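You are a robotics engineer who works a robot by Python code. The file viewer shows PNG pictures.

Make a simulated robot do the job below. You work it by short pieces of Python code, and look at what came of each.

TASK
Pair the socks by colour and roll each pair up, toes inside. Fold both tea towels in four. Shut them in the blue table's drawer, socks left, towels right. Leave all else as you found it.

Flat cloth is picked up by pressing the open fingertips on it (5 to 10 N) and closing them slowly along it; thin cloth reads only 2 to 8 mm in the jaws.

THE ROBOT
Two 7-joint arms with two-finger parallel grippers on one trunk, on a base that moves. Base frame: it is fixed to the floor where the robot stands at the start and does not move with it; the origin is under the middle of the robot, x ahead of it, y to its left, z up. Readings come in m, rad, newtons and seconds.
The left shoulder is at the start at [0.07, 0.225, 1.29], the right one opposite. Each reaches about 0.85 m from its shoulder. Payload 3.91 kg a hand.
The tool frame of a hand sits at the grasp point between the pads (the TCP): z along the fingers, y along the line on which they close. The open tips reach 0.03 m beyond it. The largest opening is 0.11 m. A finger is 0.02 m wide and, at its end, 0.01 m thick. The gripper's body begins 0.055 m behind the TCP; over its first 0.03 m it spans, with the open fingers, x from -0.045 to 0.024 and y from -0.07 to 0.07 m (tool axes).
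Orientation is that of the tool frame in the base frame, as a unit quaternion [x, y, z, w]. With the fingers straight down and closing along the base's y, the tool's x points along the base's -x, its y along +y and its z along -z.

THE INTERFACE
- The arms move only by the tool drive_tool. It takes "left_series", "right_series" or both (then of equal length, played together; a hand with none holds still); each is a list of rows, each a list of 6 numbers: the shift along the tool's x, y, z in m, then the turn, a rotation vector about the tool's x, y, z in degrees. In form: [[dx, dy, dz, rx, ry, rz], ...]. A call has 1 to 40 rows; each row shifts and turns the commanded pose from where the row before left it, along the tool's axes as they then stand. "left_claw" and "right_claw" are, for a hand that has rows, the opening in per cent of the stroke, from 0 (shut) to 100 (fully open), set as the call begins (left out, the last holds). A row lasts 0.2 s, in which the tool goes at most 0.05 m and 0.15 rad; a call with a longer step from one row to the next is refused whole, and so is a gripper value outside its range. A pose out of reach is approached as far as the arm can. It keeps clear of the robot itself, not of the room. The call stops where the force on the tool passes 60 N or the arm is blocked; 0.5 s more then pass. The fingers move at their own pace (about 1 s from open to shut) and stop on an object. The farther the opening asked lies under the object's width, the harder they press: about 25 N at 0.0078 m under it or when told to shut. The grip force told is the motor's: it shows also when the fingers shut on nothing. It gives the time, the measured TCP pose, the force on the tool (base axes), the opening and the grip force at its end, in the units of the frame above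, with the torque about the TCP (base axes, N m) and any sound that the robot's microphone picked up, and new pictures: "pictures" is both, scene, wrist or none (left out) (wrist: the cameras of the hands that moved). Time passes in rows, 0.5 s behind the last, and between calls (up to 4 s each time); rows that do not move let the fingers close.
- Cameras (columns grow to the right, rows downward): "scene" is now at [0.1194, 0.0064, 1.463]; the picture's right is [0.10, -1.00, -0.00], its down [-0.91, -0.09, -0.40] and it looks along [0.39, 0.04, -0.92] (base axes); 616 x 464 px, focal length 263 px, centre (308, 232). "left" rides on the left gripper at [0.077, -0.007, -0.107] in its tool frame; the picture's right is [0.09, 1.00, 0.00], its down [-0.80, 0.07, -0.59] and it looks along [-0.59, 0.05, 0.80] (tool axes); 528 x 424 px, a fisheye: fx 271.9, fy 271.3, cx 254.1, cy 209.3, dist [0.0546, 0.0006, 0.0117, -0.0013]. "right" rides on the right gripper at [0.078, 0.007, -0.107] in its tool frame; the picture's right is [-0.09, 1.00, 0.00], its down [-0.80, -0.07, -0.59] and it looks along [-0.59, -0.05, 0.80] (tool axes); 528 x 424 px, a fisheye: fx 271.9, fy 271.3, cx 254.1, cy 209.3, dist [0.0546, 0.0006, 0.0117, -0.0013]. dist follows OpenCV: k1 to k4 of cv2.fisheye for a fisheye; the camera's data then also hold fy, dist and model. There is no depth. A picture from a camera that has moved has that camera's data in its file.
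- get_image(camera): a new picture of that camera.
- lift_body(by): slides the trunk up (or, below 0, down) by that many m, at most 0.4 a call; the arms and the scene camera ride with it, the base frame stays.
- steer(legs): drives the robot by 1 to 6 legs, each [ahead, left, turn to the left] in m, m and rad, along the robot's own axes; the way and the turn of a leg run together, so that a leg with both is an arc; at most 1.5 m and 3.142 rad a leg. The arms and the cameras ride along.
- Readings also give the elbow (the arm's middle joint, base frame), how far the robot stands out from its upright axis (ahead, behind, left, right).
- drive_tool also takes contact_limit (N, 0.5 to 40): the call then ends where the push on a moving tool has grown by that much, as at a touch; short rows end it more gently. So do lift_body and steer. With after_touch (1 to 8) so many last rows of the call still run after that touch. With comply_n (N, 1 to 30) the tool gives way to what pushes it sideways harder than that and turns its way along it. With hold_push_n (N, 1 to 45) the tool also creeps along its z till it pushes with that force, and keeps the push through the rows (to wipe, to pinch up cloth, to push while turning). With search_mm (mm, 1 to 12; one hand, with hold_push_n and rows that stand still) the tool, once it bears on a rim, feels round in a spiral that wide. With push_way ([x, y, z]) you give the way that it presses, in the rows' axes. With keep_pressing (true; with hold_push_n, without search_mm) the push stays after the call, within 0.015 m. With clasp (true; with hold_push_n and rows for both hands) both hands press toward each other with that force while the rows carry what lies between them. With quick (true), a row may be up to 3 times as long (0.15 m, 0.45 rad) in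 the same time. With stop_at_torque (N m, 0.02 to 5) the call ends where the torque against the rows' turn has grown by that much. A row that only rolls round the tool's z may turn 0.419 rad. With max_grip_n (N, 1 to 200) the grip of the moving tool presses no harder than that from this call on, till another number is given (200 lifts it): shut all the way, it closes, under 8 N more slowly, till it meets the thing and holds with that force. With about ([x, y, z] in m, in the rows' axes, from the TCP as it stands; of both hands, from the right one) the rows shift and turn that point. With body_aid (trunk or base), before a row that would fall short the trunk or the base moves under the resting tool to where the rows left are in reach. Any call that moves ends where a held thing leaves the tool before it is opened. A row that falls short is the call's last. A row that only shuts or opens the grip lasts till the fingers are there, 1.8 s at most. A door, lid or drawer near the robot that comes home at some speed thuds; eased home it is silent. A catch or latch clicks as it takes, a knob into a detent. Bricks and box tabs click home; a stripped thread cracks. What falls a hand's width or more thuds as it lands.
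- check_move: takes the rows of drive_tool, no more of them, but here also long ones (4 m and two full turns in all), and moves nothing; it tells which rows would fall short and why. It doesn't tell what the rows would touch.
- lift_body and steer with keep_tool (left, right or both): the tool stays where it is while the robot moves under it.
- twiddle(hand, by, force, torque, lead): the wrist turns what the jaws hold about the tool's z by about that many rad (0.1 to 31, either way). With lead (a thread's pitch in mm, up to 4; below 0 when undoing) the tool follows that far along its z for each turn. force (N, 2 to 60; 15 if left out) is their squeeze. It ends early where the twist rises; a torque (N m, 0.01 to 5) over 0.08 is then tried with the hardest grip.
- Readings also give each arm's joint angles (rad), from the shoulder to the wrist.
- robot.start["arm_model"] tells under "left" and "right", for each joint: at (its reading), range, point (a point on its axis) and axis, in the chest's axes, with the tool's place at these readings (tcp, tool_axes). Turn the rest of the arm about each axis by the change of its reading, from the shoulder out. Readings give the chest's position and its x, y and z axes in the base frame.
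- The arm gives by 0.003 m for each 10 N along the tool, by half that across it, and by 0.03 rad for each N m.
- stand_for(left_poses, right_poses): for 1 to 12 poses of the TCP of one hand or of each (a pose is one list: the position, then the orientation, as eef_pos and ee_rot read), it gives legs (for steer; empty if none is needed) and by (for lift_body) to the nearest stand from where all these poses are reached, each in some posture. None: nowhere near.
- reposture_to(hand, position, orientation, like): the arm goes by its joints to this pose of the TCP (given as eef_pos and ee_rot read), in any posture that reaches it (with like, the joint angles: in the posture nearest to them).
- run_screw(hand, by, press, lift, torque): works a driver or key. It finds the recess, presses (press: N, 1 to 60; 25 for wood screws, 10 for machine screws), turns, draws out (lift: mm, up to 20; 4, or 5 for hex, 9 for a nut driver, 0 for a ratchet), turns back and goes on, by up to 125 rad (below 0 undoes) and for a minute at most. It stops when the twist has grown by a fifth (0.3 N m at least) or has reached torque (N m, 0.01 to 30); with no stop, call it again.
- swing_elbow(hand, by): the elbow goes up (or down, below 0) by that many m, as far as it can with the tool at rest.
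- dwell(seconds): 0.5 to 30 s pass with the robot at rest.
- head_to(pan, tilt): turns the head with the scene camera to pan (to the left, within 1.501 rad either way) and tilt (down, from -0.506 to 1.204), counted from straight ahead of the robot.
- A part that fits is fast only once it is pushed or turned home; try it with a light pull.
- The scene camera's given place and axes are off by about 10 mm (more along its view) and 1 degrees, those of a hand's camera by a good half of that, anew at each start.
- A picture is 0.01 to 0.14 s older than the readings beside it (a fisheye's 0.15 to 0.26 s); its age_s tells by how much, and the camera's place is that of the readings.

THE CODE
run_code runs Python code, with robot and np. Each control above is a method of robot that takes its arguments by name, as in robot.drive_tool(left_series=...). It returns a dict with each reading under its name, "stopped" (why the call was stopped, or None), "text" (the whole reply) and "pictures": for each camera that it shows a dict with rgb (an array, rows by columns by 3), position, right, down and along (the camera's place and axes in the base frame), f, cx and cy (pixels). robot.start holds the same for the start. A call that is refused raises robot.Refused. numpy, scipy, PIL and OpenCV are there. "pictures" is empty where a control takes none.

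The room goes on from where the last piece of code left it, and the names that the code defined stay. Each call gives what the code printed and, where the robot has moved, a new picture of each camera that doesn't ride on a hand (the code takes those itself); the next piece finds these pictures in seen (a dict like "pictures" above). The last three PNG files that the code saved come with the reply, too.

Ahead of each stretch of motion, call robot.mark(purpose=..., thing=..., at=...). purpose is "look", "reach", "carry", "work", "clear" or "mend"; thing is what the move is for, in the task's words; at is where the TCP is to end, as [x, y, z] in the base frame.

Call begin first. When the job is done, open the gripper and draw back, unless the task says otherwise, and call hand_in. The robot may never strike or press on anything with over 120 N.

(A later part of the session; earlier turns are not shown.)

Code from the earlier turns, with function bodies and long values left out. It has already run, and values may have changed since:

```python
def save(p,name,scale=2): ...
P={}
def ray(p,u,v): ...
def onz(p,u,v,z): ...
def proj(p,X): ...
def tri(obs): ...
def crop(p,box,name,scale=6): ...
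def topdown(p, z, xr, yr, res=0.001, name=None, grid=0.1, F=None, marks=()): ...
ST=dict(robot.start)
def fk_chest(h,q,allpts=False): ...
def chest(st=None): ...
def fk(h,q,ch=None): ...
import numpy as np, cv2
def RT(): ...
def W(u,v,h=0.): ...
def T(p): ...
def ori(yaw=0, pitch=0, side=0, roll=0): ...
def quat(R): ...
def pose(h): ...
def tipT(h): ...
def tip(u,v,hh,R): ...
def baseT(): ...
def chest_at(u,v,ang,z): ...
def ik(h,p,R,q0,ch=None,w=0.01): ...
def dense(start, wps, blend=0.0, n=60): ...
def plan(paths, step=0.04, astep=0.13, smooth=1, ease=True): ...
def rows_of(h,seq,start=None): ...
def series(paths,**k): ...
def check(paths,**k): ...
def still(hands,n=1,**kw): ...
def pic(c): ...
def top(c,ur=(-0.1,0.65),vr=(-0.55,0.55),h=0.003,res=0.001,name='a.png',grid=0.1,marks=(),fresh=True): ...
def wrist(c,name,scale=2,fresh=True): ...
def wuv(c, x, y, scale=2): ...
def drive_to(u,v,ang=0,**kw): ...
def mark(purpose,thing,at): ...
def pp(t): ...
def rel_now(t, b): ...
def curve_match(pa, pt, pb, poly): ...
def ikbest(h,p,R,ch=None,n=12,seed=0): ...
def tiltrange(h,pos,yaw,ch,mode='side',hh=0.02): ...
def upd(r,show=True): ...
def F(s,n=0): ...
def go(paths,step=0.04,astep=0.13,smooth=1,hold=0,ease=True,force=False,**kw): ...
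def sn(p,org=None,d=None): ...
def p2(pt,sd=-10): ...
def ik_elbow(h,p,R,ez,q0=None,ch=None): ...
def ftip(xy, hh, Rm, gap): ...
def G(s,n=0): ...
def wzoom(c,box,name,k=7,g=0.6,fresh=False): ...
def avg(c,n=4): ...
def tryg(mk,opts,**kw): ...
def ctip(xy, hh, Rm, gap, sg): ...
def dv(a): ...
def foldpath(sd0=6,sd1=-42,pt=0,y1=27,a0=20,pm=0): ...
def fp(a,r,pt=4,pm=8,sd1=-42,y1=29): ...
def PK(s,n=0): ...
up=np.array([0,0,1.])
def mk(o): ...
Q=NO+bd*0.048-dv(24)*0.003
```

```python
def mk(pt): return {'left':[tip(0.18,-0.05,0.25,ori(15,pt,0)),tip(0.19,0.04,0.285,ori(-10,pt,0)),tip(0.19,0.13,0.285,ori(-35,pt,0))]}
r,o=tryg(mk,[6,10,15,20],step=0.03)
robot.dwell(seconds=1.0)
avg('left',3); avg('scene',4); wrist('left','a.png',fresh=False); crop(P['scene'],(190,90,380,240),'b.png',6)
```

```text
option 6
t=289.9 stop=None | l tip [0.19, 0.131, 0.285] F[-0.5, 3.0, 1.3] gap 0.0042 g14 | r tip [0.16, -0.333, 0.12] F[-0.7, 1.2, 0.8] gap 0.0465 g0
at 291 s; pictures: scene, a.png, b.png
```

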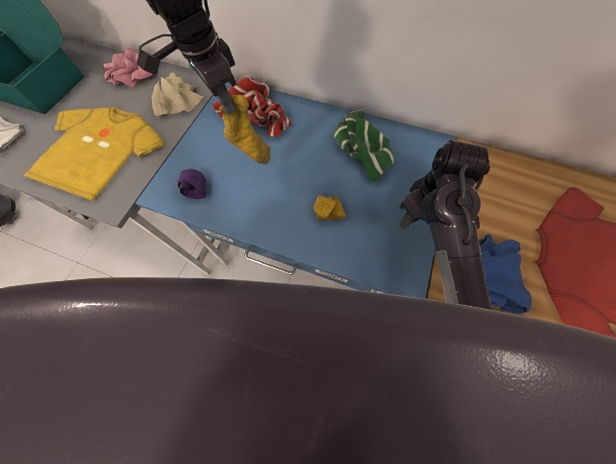

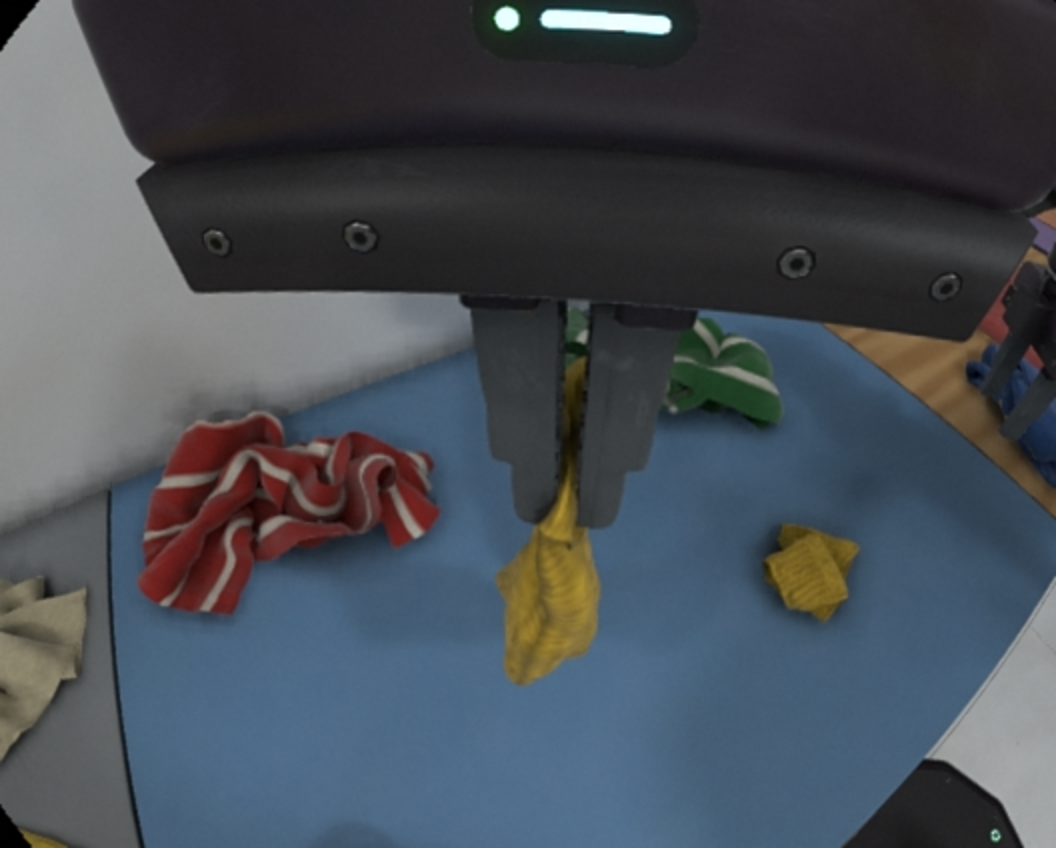

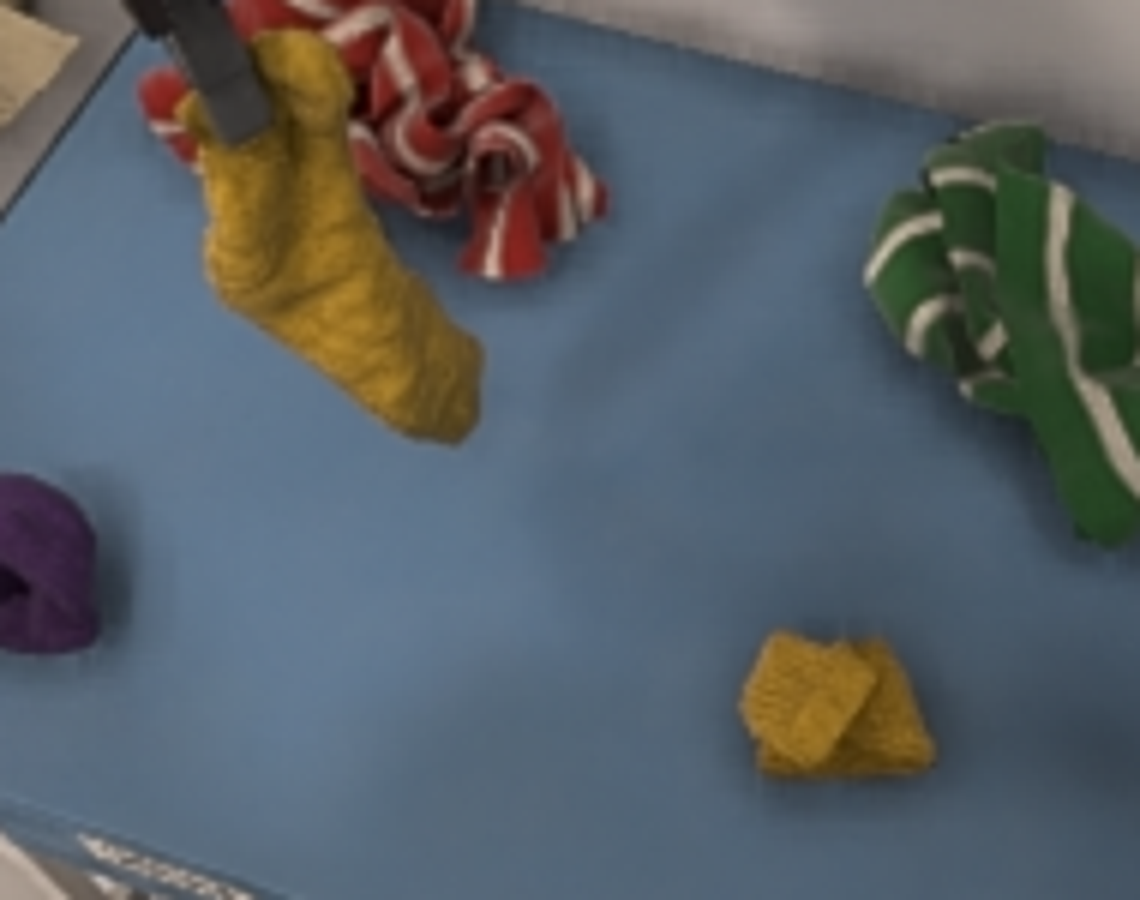

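```python
avg('left',8); avg('scene',10)
crop(P['scene'],(210,85,280,170),'a.png',12)
wzoom('left',(440,340,680,720),'b.png',k=6,g=0.7)
wzoom('left',(730,490,890,650),'c.png',k=12,g=0.7)
c1=tri([(P['left'],*wuv('left',520,683)),(P['scene'],190+415/6,90+438/6)]); print(c1 if isinstance(c1,tuple) else T(c1))
try: print(T(c1[0]))
except Exception as ex: pass
for px in [(190+460/6,90+442/6),(190+482/6,90+350/6),(190+210/6,90+280/6)]:
    o_,d_=ray(P['scene'],*px); p0,R0=pose('left'); k=((p0-o_)@R0[:,1])/(d_@R0[:,1]); print(T(o_+k*d_))
```

```text
(array([0.6289, 0.2576, 0.8028]), [array([-0.8, 11.5]), array([-3.9,  3.3])])
[0.2215 0.1285 0.0528]
[0.2384 0.097  0.0589]
[0.2558 0.0846 0.1128]
[0.1663 0.1475 0.2252]
at 291 s; pictures: a.png, b.png, c.png
```

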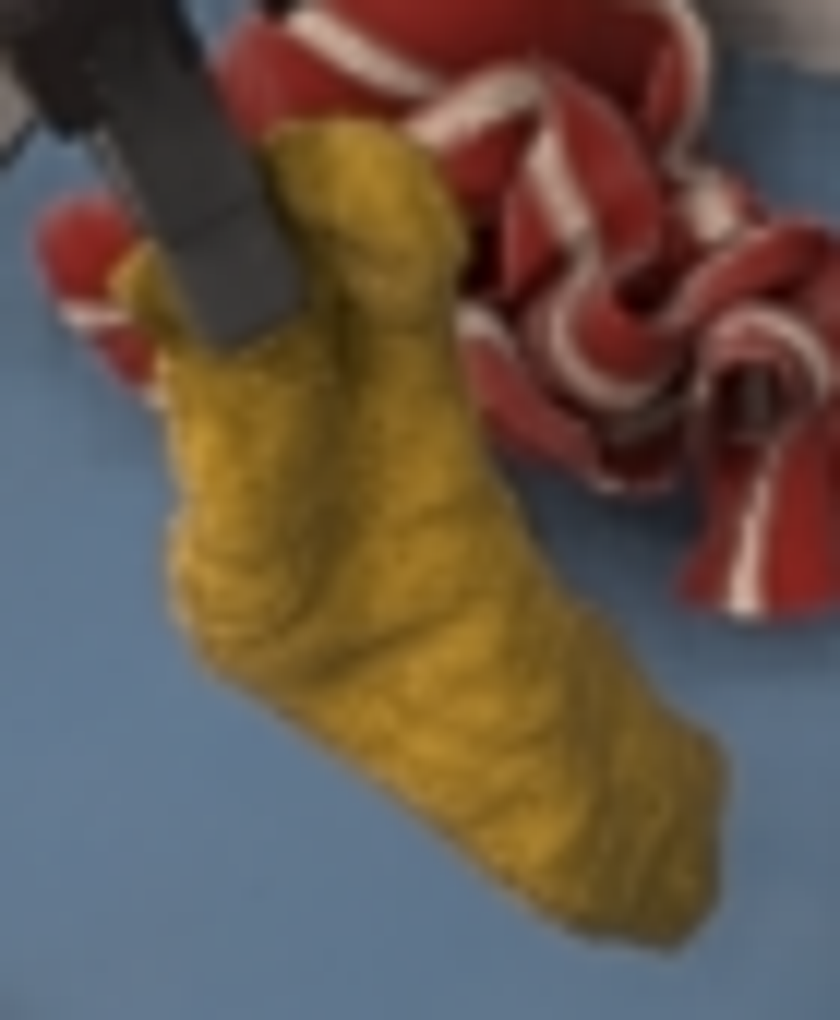

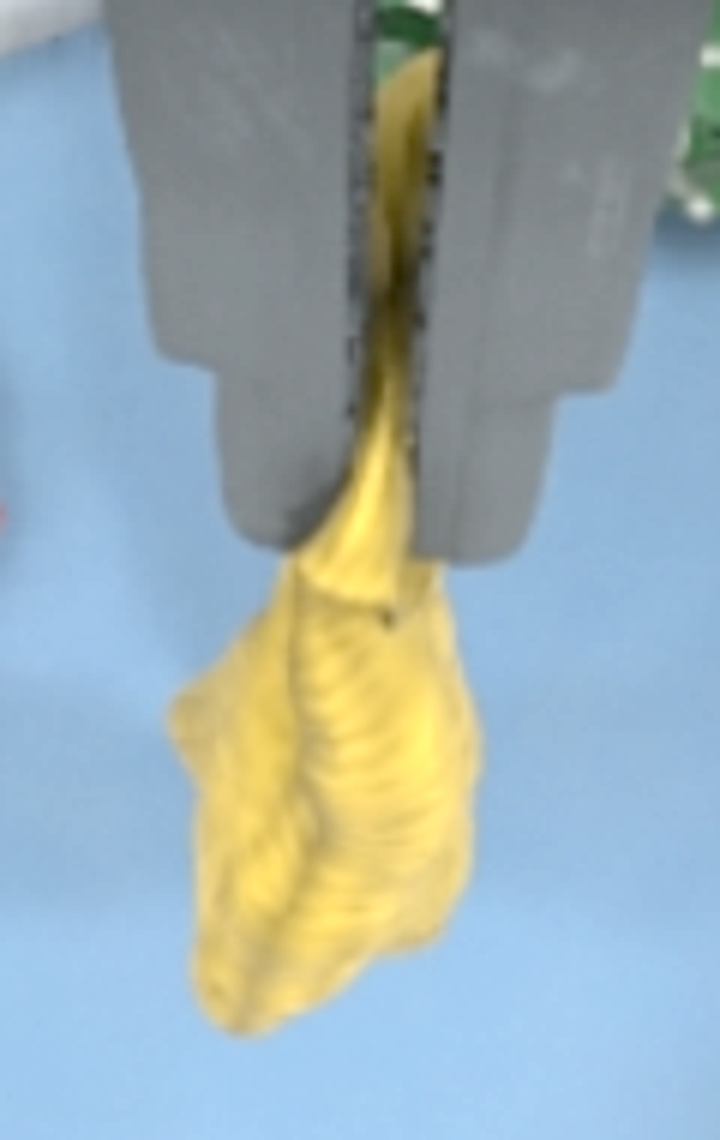

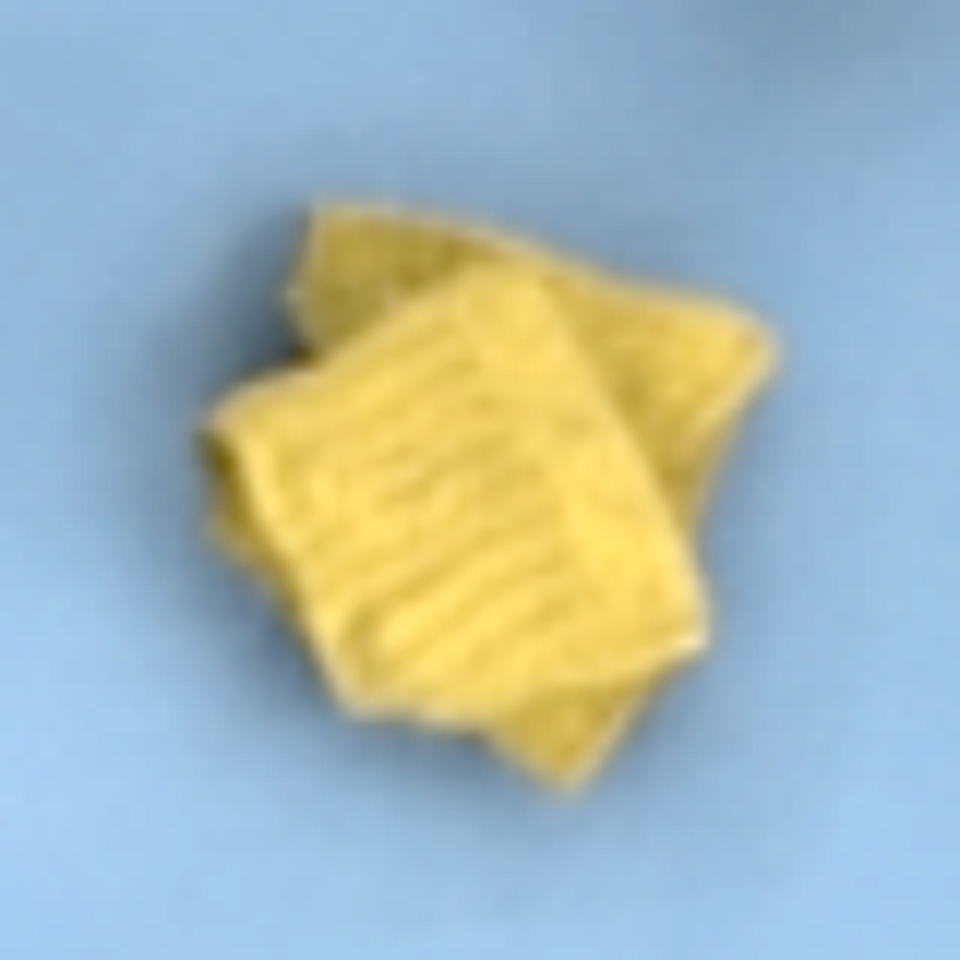

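```python
def mk(pt):
    return {'left':[tip(0.235,0.03,0.285,ori(15,pt,0)),tip(0.27,-0.055,0.272,ori(60,pt,0)),tip(0.245,-0.04,0.225,ori(62,pt,0)),tip(0.19,-0.008,0.15,ori(55,pt,-5)),tip(0.13,0.028,0.08,ori(42,pt,-15)),tip(0.09,0.062,0.04,ori(32,pt,-28)),tip(0.078,0.08,0.028,ori(28,pt,-32))]}
r,o=tryg(mk,[4,8,12,16],step=0.035,astep=0.14)
avg('left',3); avg('scene',4); wrist('left','a.png',fresh=False); top('scene',(0.0,0.36),(-0.22,0.26),0.014,0.0005,name='b.png',grid=0.04,fresh=False)
```

```text
Traceback (most recent call last):
  File "code121", line 3, in <module>
    r,o=tryg(mk,[4,8,12,16],step=0.035,astep=0.14)
        ~~~~^^^^^^^^^^^^^^^^^^^^^^^^^^^^^^^^^^^^^^
  File "code67", line 10, in tryg
    raise RuntimeError('not moved: '+r['text'])
RuntimeError: not moved: left hand would fall short: row 11, 12, 13 (row 11: joint 5, 7 at its end (1 is at the shoulder); short by 0.017 m and 0.14 rad; another posture of the arm reaches the last pose; with body_aid the robot looks for a place from which the rows are in reach)
at 291 s; pictures: scene
```

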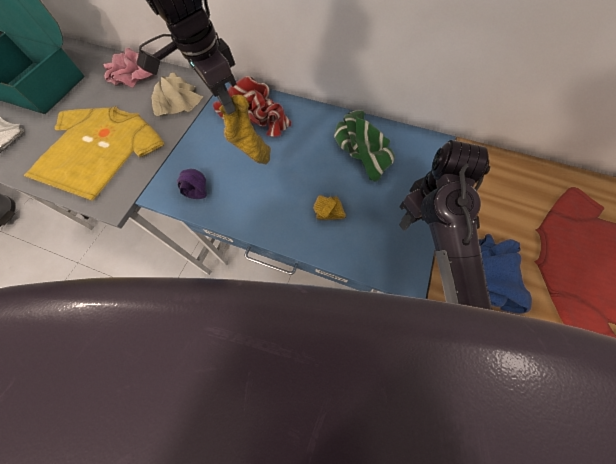

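```python
print(ST['left_joint angles'],ST["left joints allow a turn about the tool's z of"])
def mk(o):
    ym,pt=o
    return {'left':[tip(0.225,0.03,0.285,ori(10,pt,0)),tip(0.255,-0.06,0.272,ori(ym,pt,0)),tip(0.233,-0.042,0.225,ori(ym+2,pt,0)),tip(0.183,-0.006,0.15,ori(ym,pt,-5)),tip(0.13,0.035,0.08,ori(36,pt,-15)),tip(0.095,0.072,0.04,ori(26,pt,-28)),tip(0.086,0.091,0.028,ori(22,pt,-32))]}
r,o=tryg(mk,[(50,4),(50,8),(45,4),(45,8),(40,4),(40,8),(35,5)],step=0.035,astep=0.14)
avg('left',3); avg('scene',4); wrist('left','a.png',fresh=False); top('scene',(0.0,0.36),(-0.22,0.26),0.014,0.0005,name='b.png',grid=0.04,fresh=False)
```

```text
[2.014, 0.644, -2.143, 1.473, -1.194, 0.38, 1.525] [4.712, -1.571]
option (40, 4)
t=296.7 stop=None | l tip [0.086, 0.09, 0.028] F[-0.6, 1.7, -0.2] gap 0.0042 g14 | r tip [0.16, -0.333, 0.12] F[-2.2, 1.7, -0.3] gap 0.0465 g0
at 297 s; pictures: scene, a.png, b.png
```

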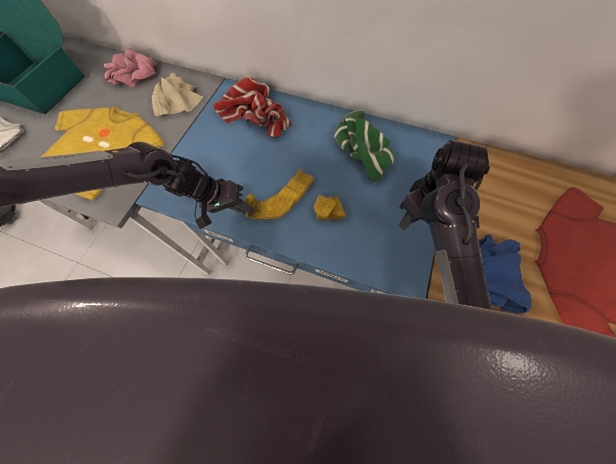

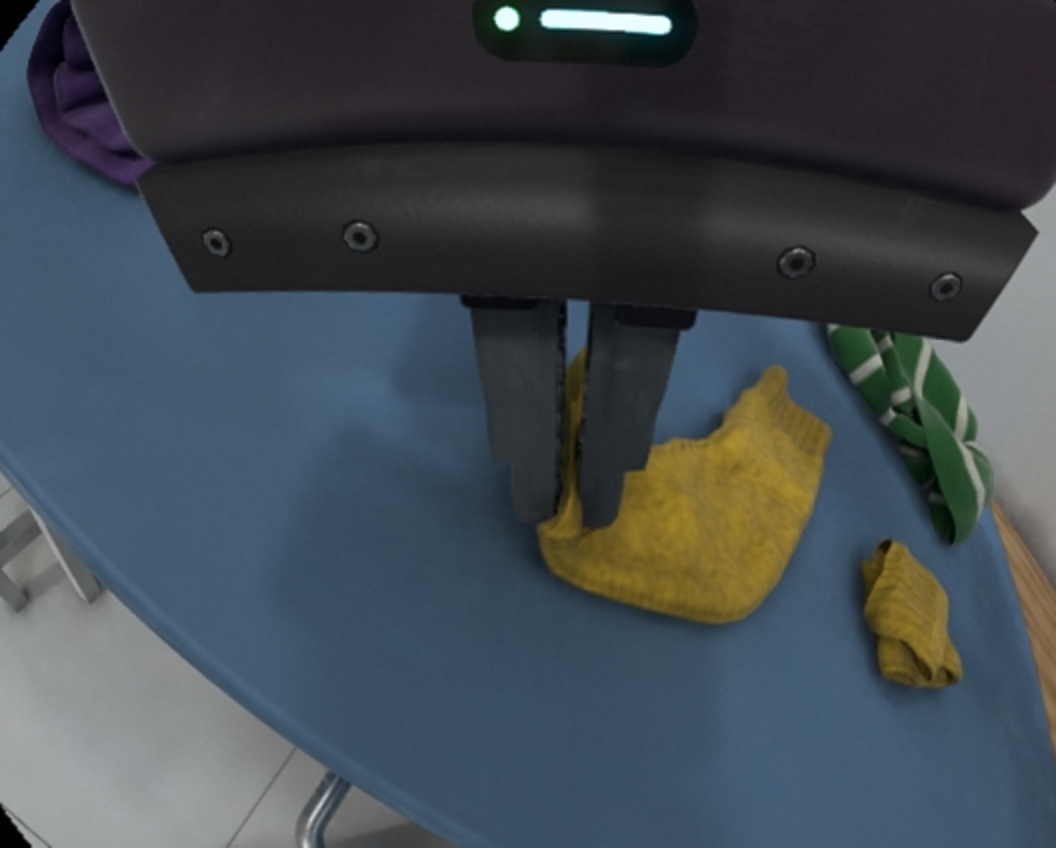

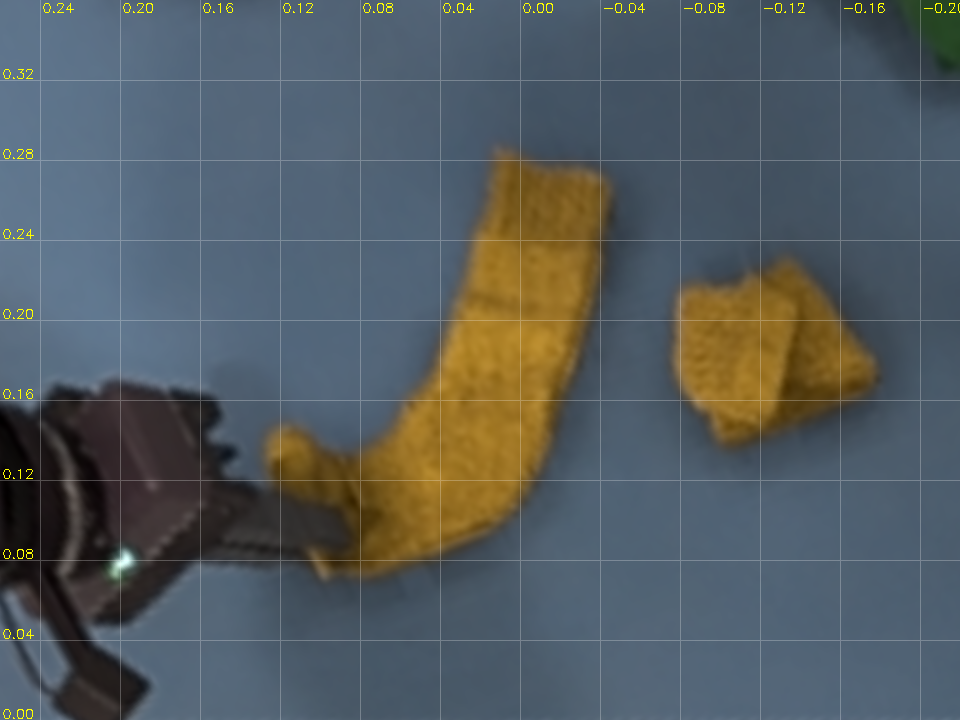

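```python
p0,R0=pose('left'); q=T(p0+R0[:,2]*0.03-R0[:,1]*0.002)
mark('clear','outer yellow sock',p0+up*0.06)
r=go({'left':[ctip(q[:2],0.04,ori(22,4,-28),0.04,-1)]},step=0.006,left_claw=36,hold=1)
avg('left',3); avg('scene',4); wzoom('left',(380,300,860,700),'a.png',k=5,g=0.7); top('scene',(0.0,0.24),(-0.04,0.22),0.02,0.0003,name='b.png',grid=0.04,fresh=False)
```

```text
t=297.7 stop=None | l tip [0.081, 0.105, 0.031] F[-0.5, 0.3, 0.7] gap 0.0390 g0 | r tip [0.16, -0.333, 0.12] F[-2.1, 1.7, -0.4] gap 0.0465 g0
at 298 s; pictures: scene, a.png, b.png
```

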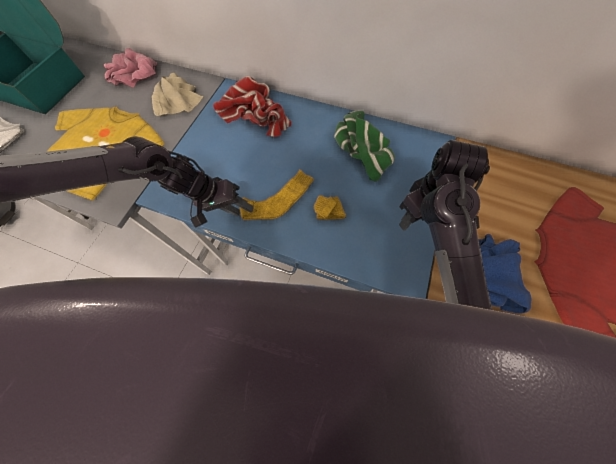

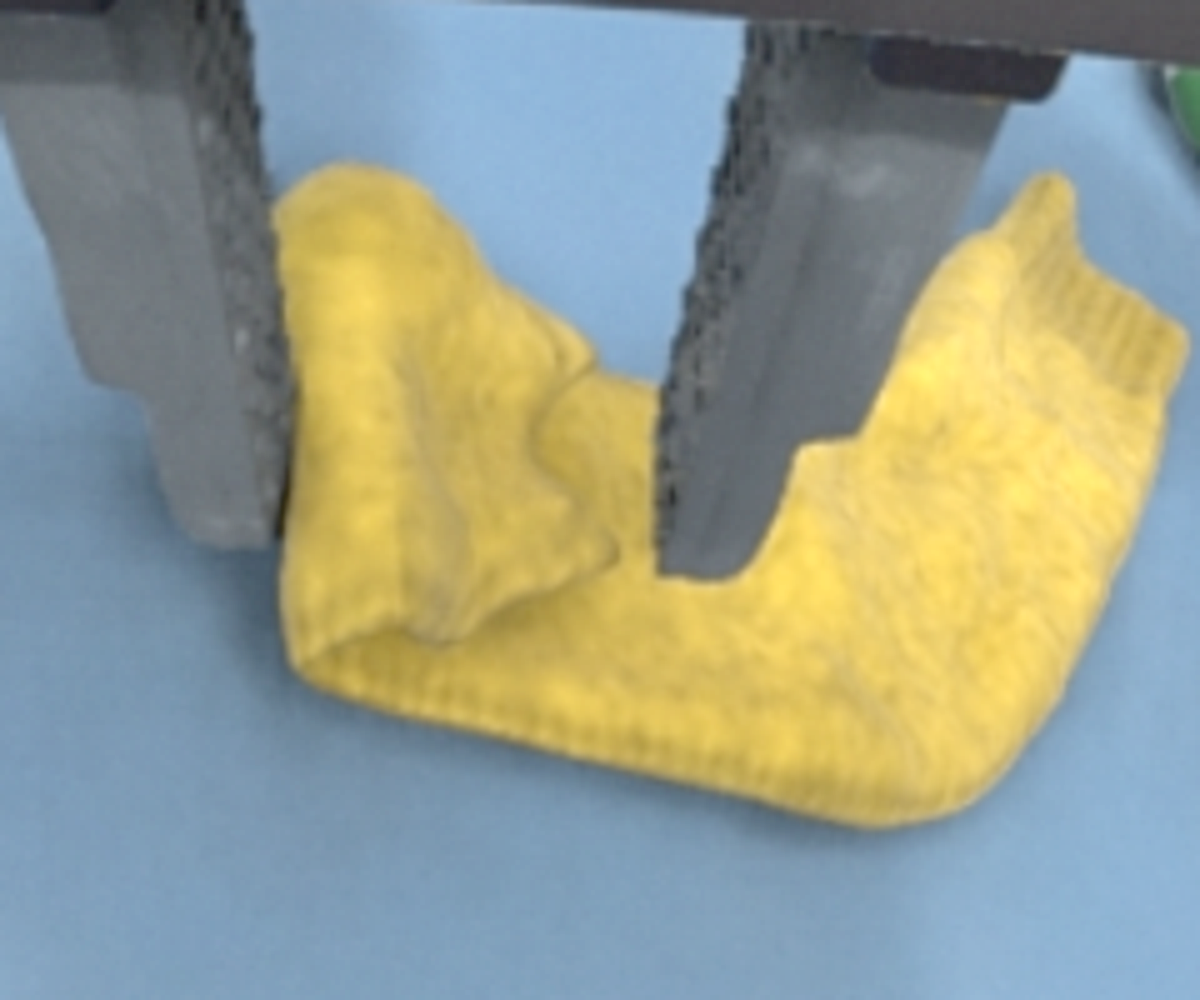

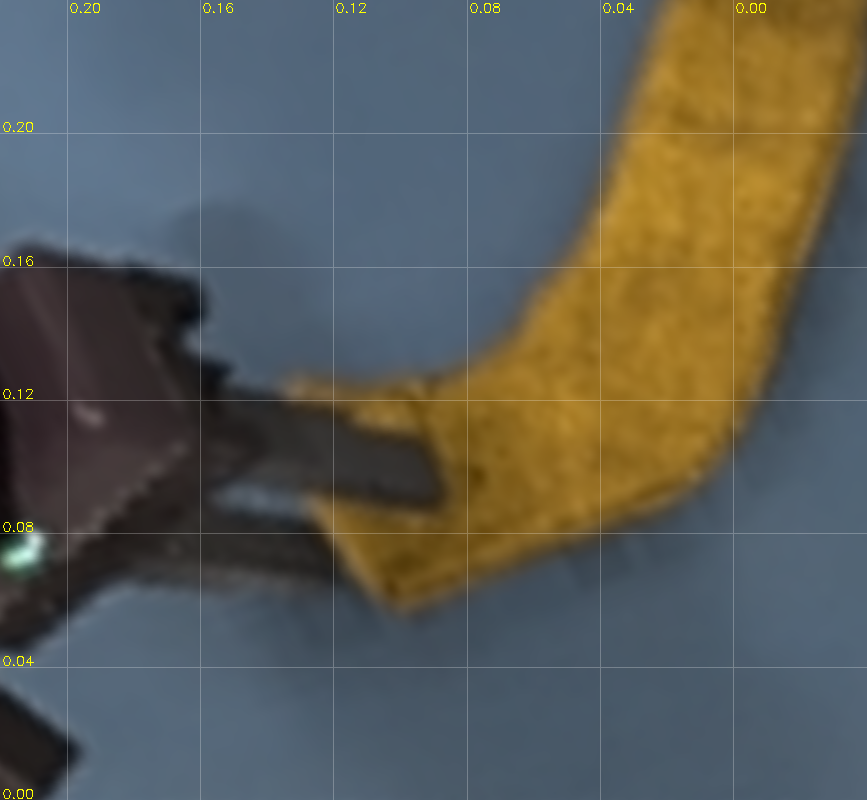

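```python
p0,R0=pose('left')
mark('reach','inner yellow sock (cuff)',tip(0.187,-0.088,0.03,ori(-5))[0])
def mk(pt): return {'left':[(p0-R0[:,2]*0.02+up*0.03,R0),tip(0.13,0.02,0.09,ori(8,pt,-12)),tip(0.187,-0.086,0.07,ori(-5,pt,0))]}
r,o=tryg(mk,[0,4,8],step=0.035)
avg('left',4); avg('scene',4); wzoom('left',(340,330,800,740),'a.png',k=5,g=0.7)
top('left',(0.10,0.28),(-0.21,-0.02),0.03,0.0002,name='b.png',grid=0.02,fresh=False); print(T(P['left']['position']))
top('scene',(0.0,0.36),(-0.22,0.26),0.014,0.0005,name='c.png',grid=0.04,fresh=False)
```

```text
option 0
t=300.8 stop=None | l tip [0.188, -0.086, 0.069] F[0.2, 0.6, -1.3] gap 0.0390 g0 | r tip [0.16, -0.334, 0.119] F[1.4, 0.5, -0.1] gap 0.0465 g0
[ 0.1113 -0.0861  0.207 ]
at 301 s; pictures: scene, a.png, b.png, c.png
```

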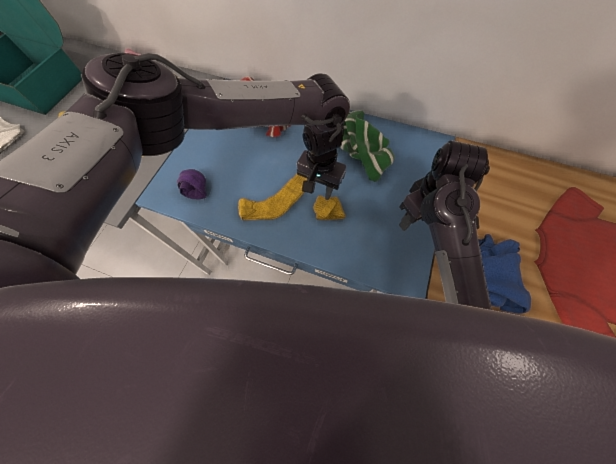

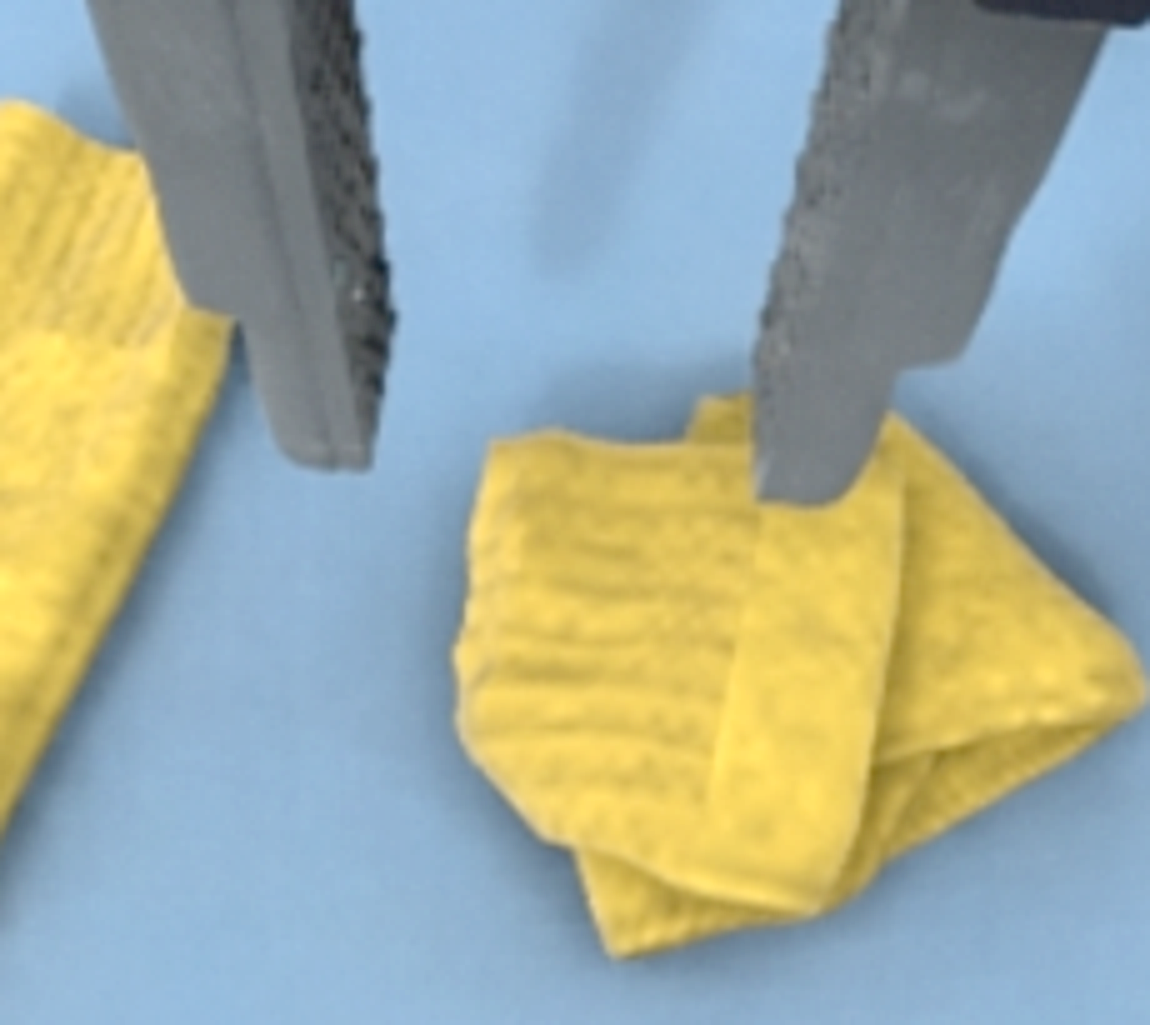

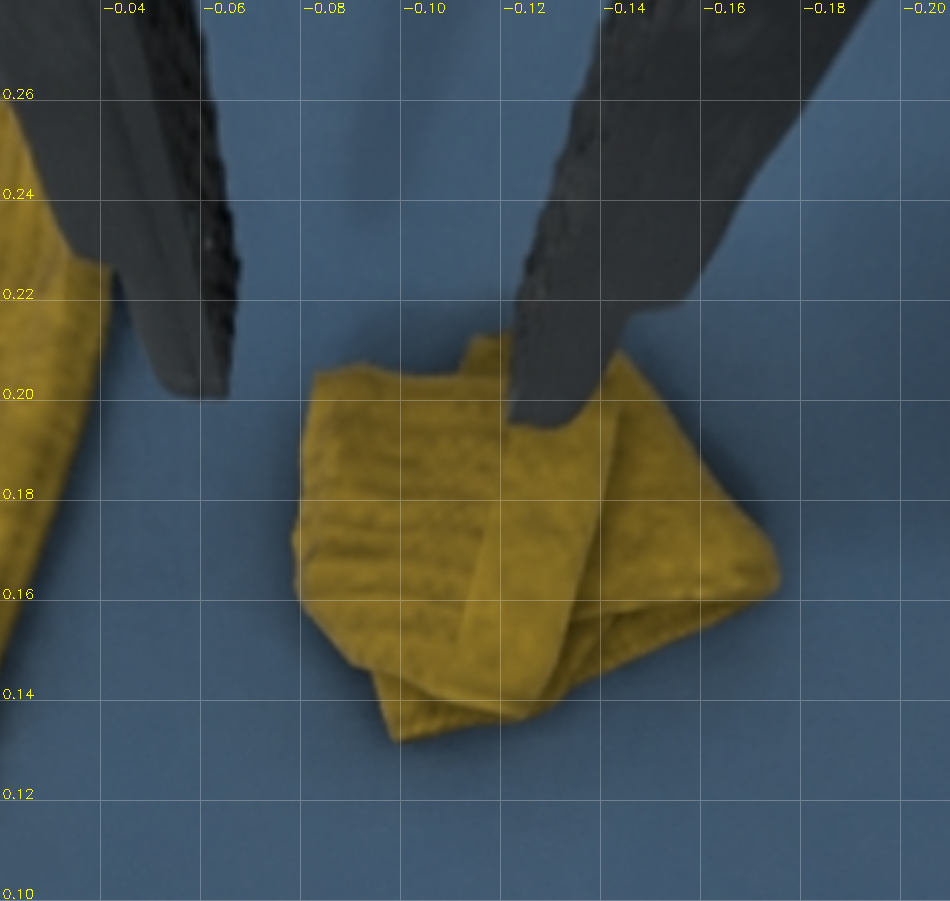

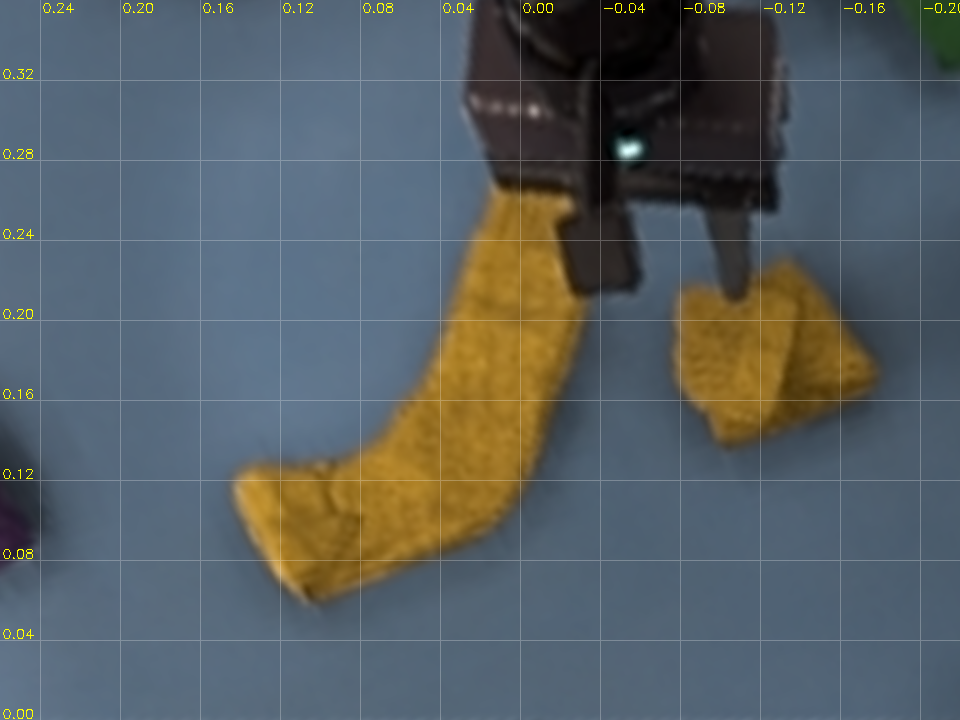

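```python
Q=np.array([0.177,-0.108]); R_=ori(-9,0,-8)
r=go({'left':[ctip(Q,0.045,R_,0.039,-1),ctip(Q,0.0215,R_,0.039,-1)]},step=0.015,hold=1)
wzoom('left',(340,300,800,700),'a.png',k=5,g=0.7,fresh=True)
```

```text
t=302.2 stop=None | l tip [0.18, -0.089, 0.019] F[0.1, 0.9, 1.0] gap 0.0393 g0 | r tip [0.16, -0.334, 0.119] F[1.0, -0.1, 0.3] gap 0.0465 g0
at 302 s; pictures: scene, a.png
```

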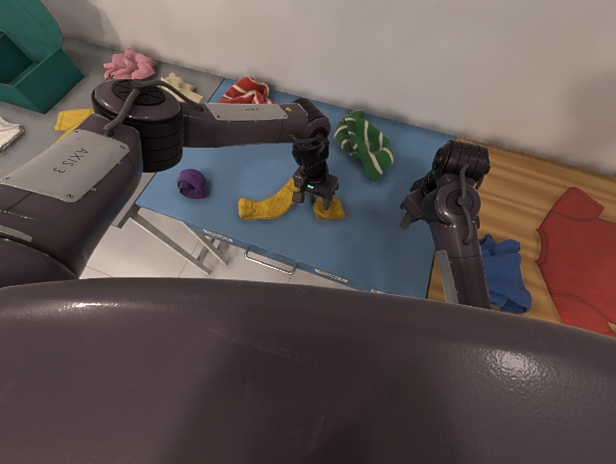

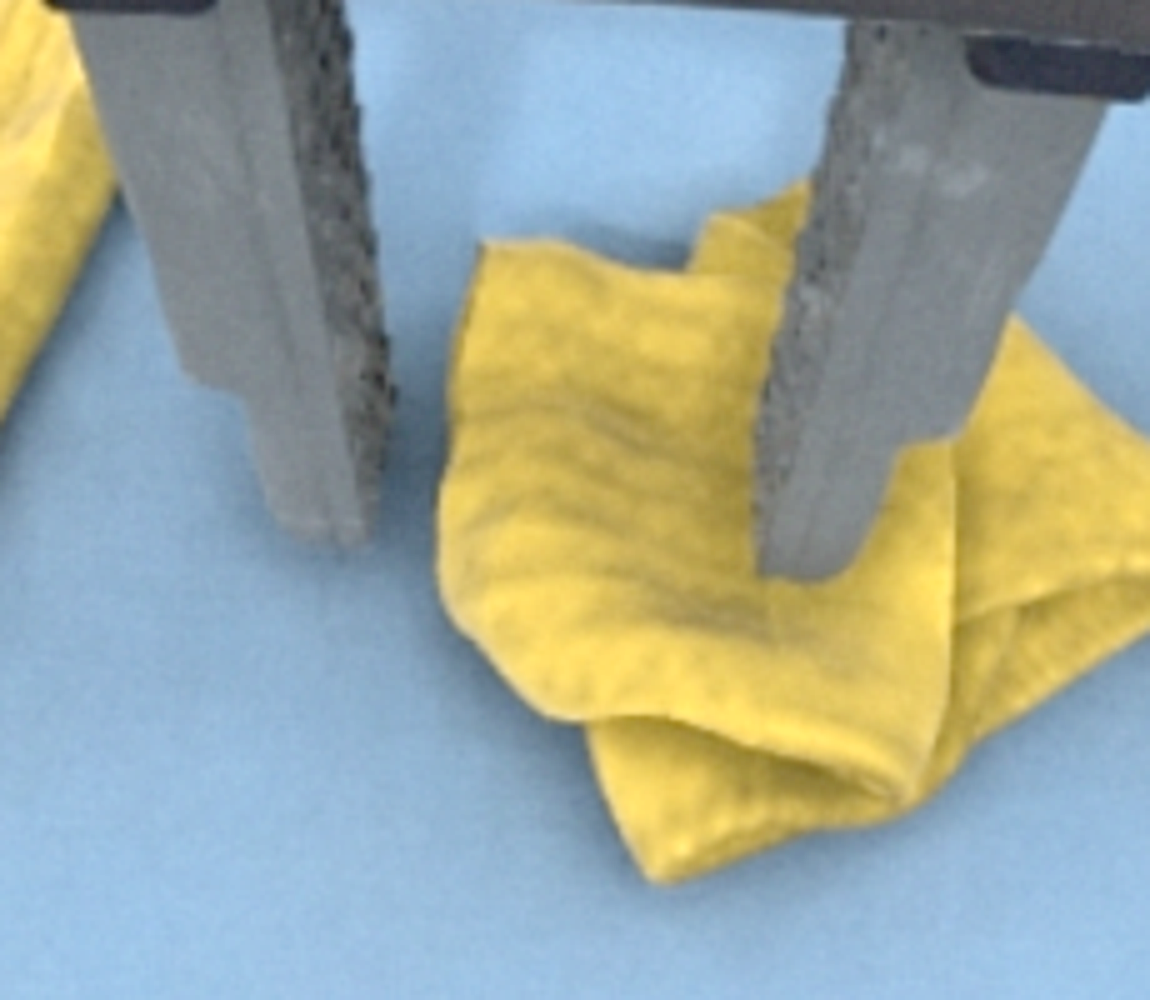

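```python
r=go({'left':[ctip(Q,0.020,ori(-9,0,-9),0.02,-1),ctip(Q,0.0205,ori(-9,0,-9),0.004,-1)]},step=0.004,left_claw=0,max_grip_n=18,hold=3)
wzoom('left',(340,300,800,700),'a.png',k=5,g=0.7,fresh=True)
if ST['left_finger_gap']>0.0015:
    mark('carry','inner yellow sock onto the outer one',W(0.25,-0.01,0.05))
    r=go({'left':[tip(0.175,-0.105,0.05,ori(-7,2,-6)),tip(0.175,-0.11,0.12,ori(0,5,0))]},step=0.025)
    wzoom('left',(340,330,800,790),'b.png',k=5,g=0.7,fresh=True); crop(pic('scene'),(280,150,370,235),'c.png',11)
```

```text
t=305.0 stop=None | l tip [0.177, -0.106, 0.02] F[-0.6, 0.3, -0.8] gap 0.0039 g14 | r tip [0.16, -0.334, 0.119] F[1.0, -0.1, 0.3] gap 0.0465 g0
    {'left_mean force': [-0.68, 0.29, -0.7], 'right_mean force': [1.02, 0.27, 0.3]}
t=306.6 stop=None | l tip [0.176, -0.109, 0.121] F[-1.0, 1.0, -0.7] gap 0.0036 g15 | r tip [0.16, -0.334, 0.119] F[1.2, 1.1, 0.9] gap 0.0465 g0
at 307 s; pictures: scene, a.png, b.png, c.png
```

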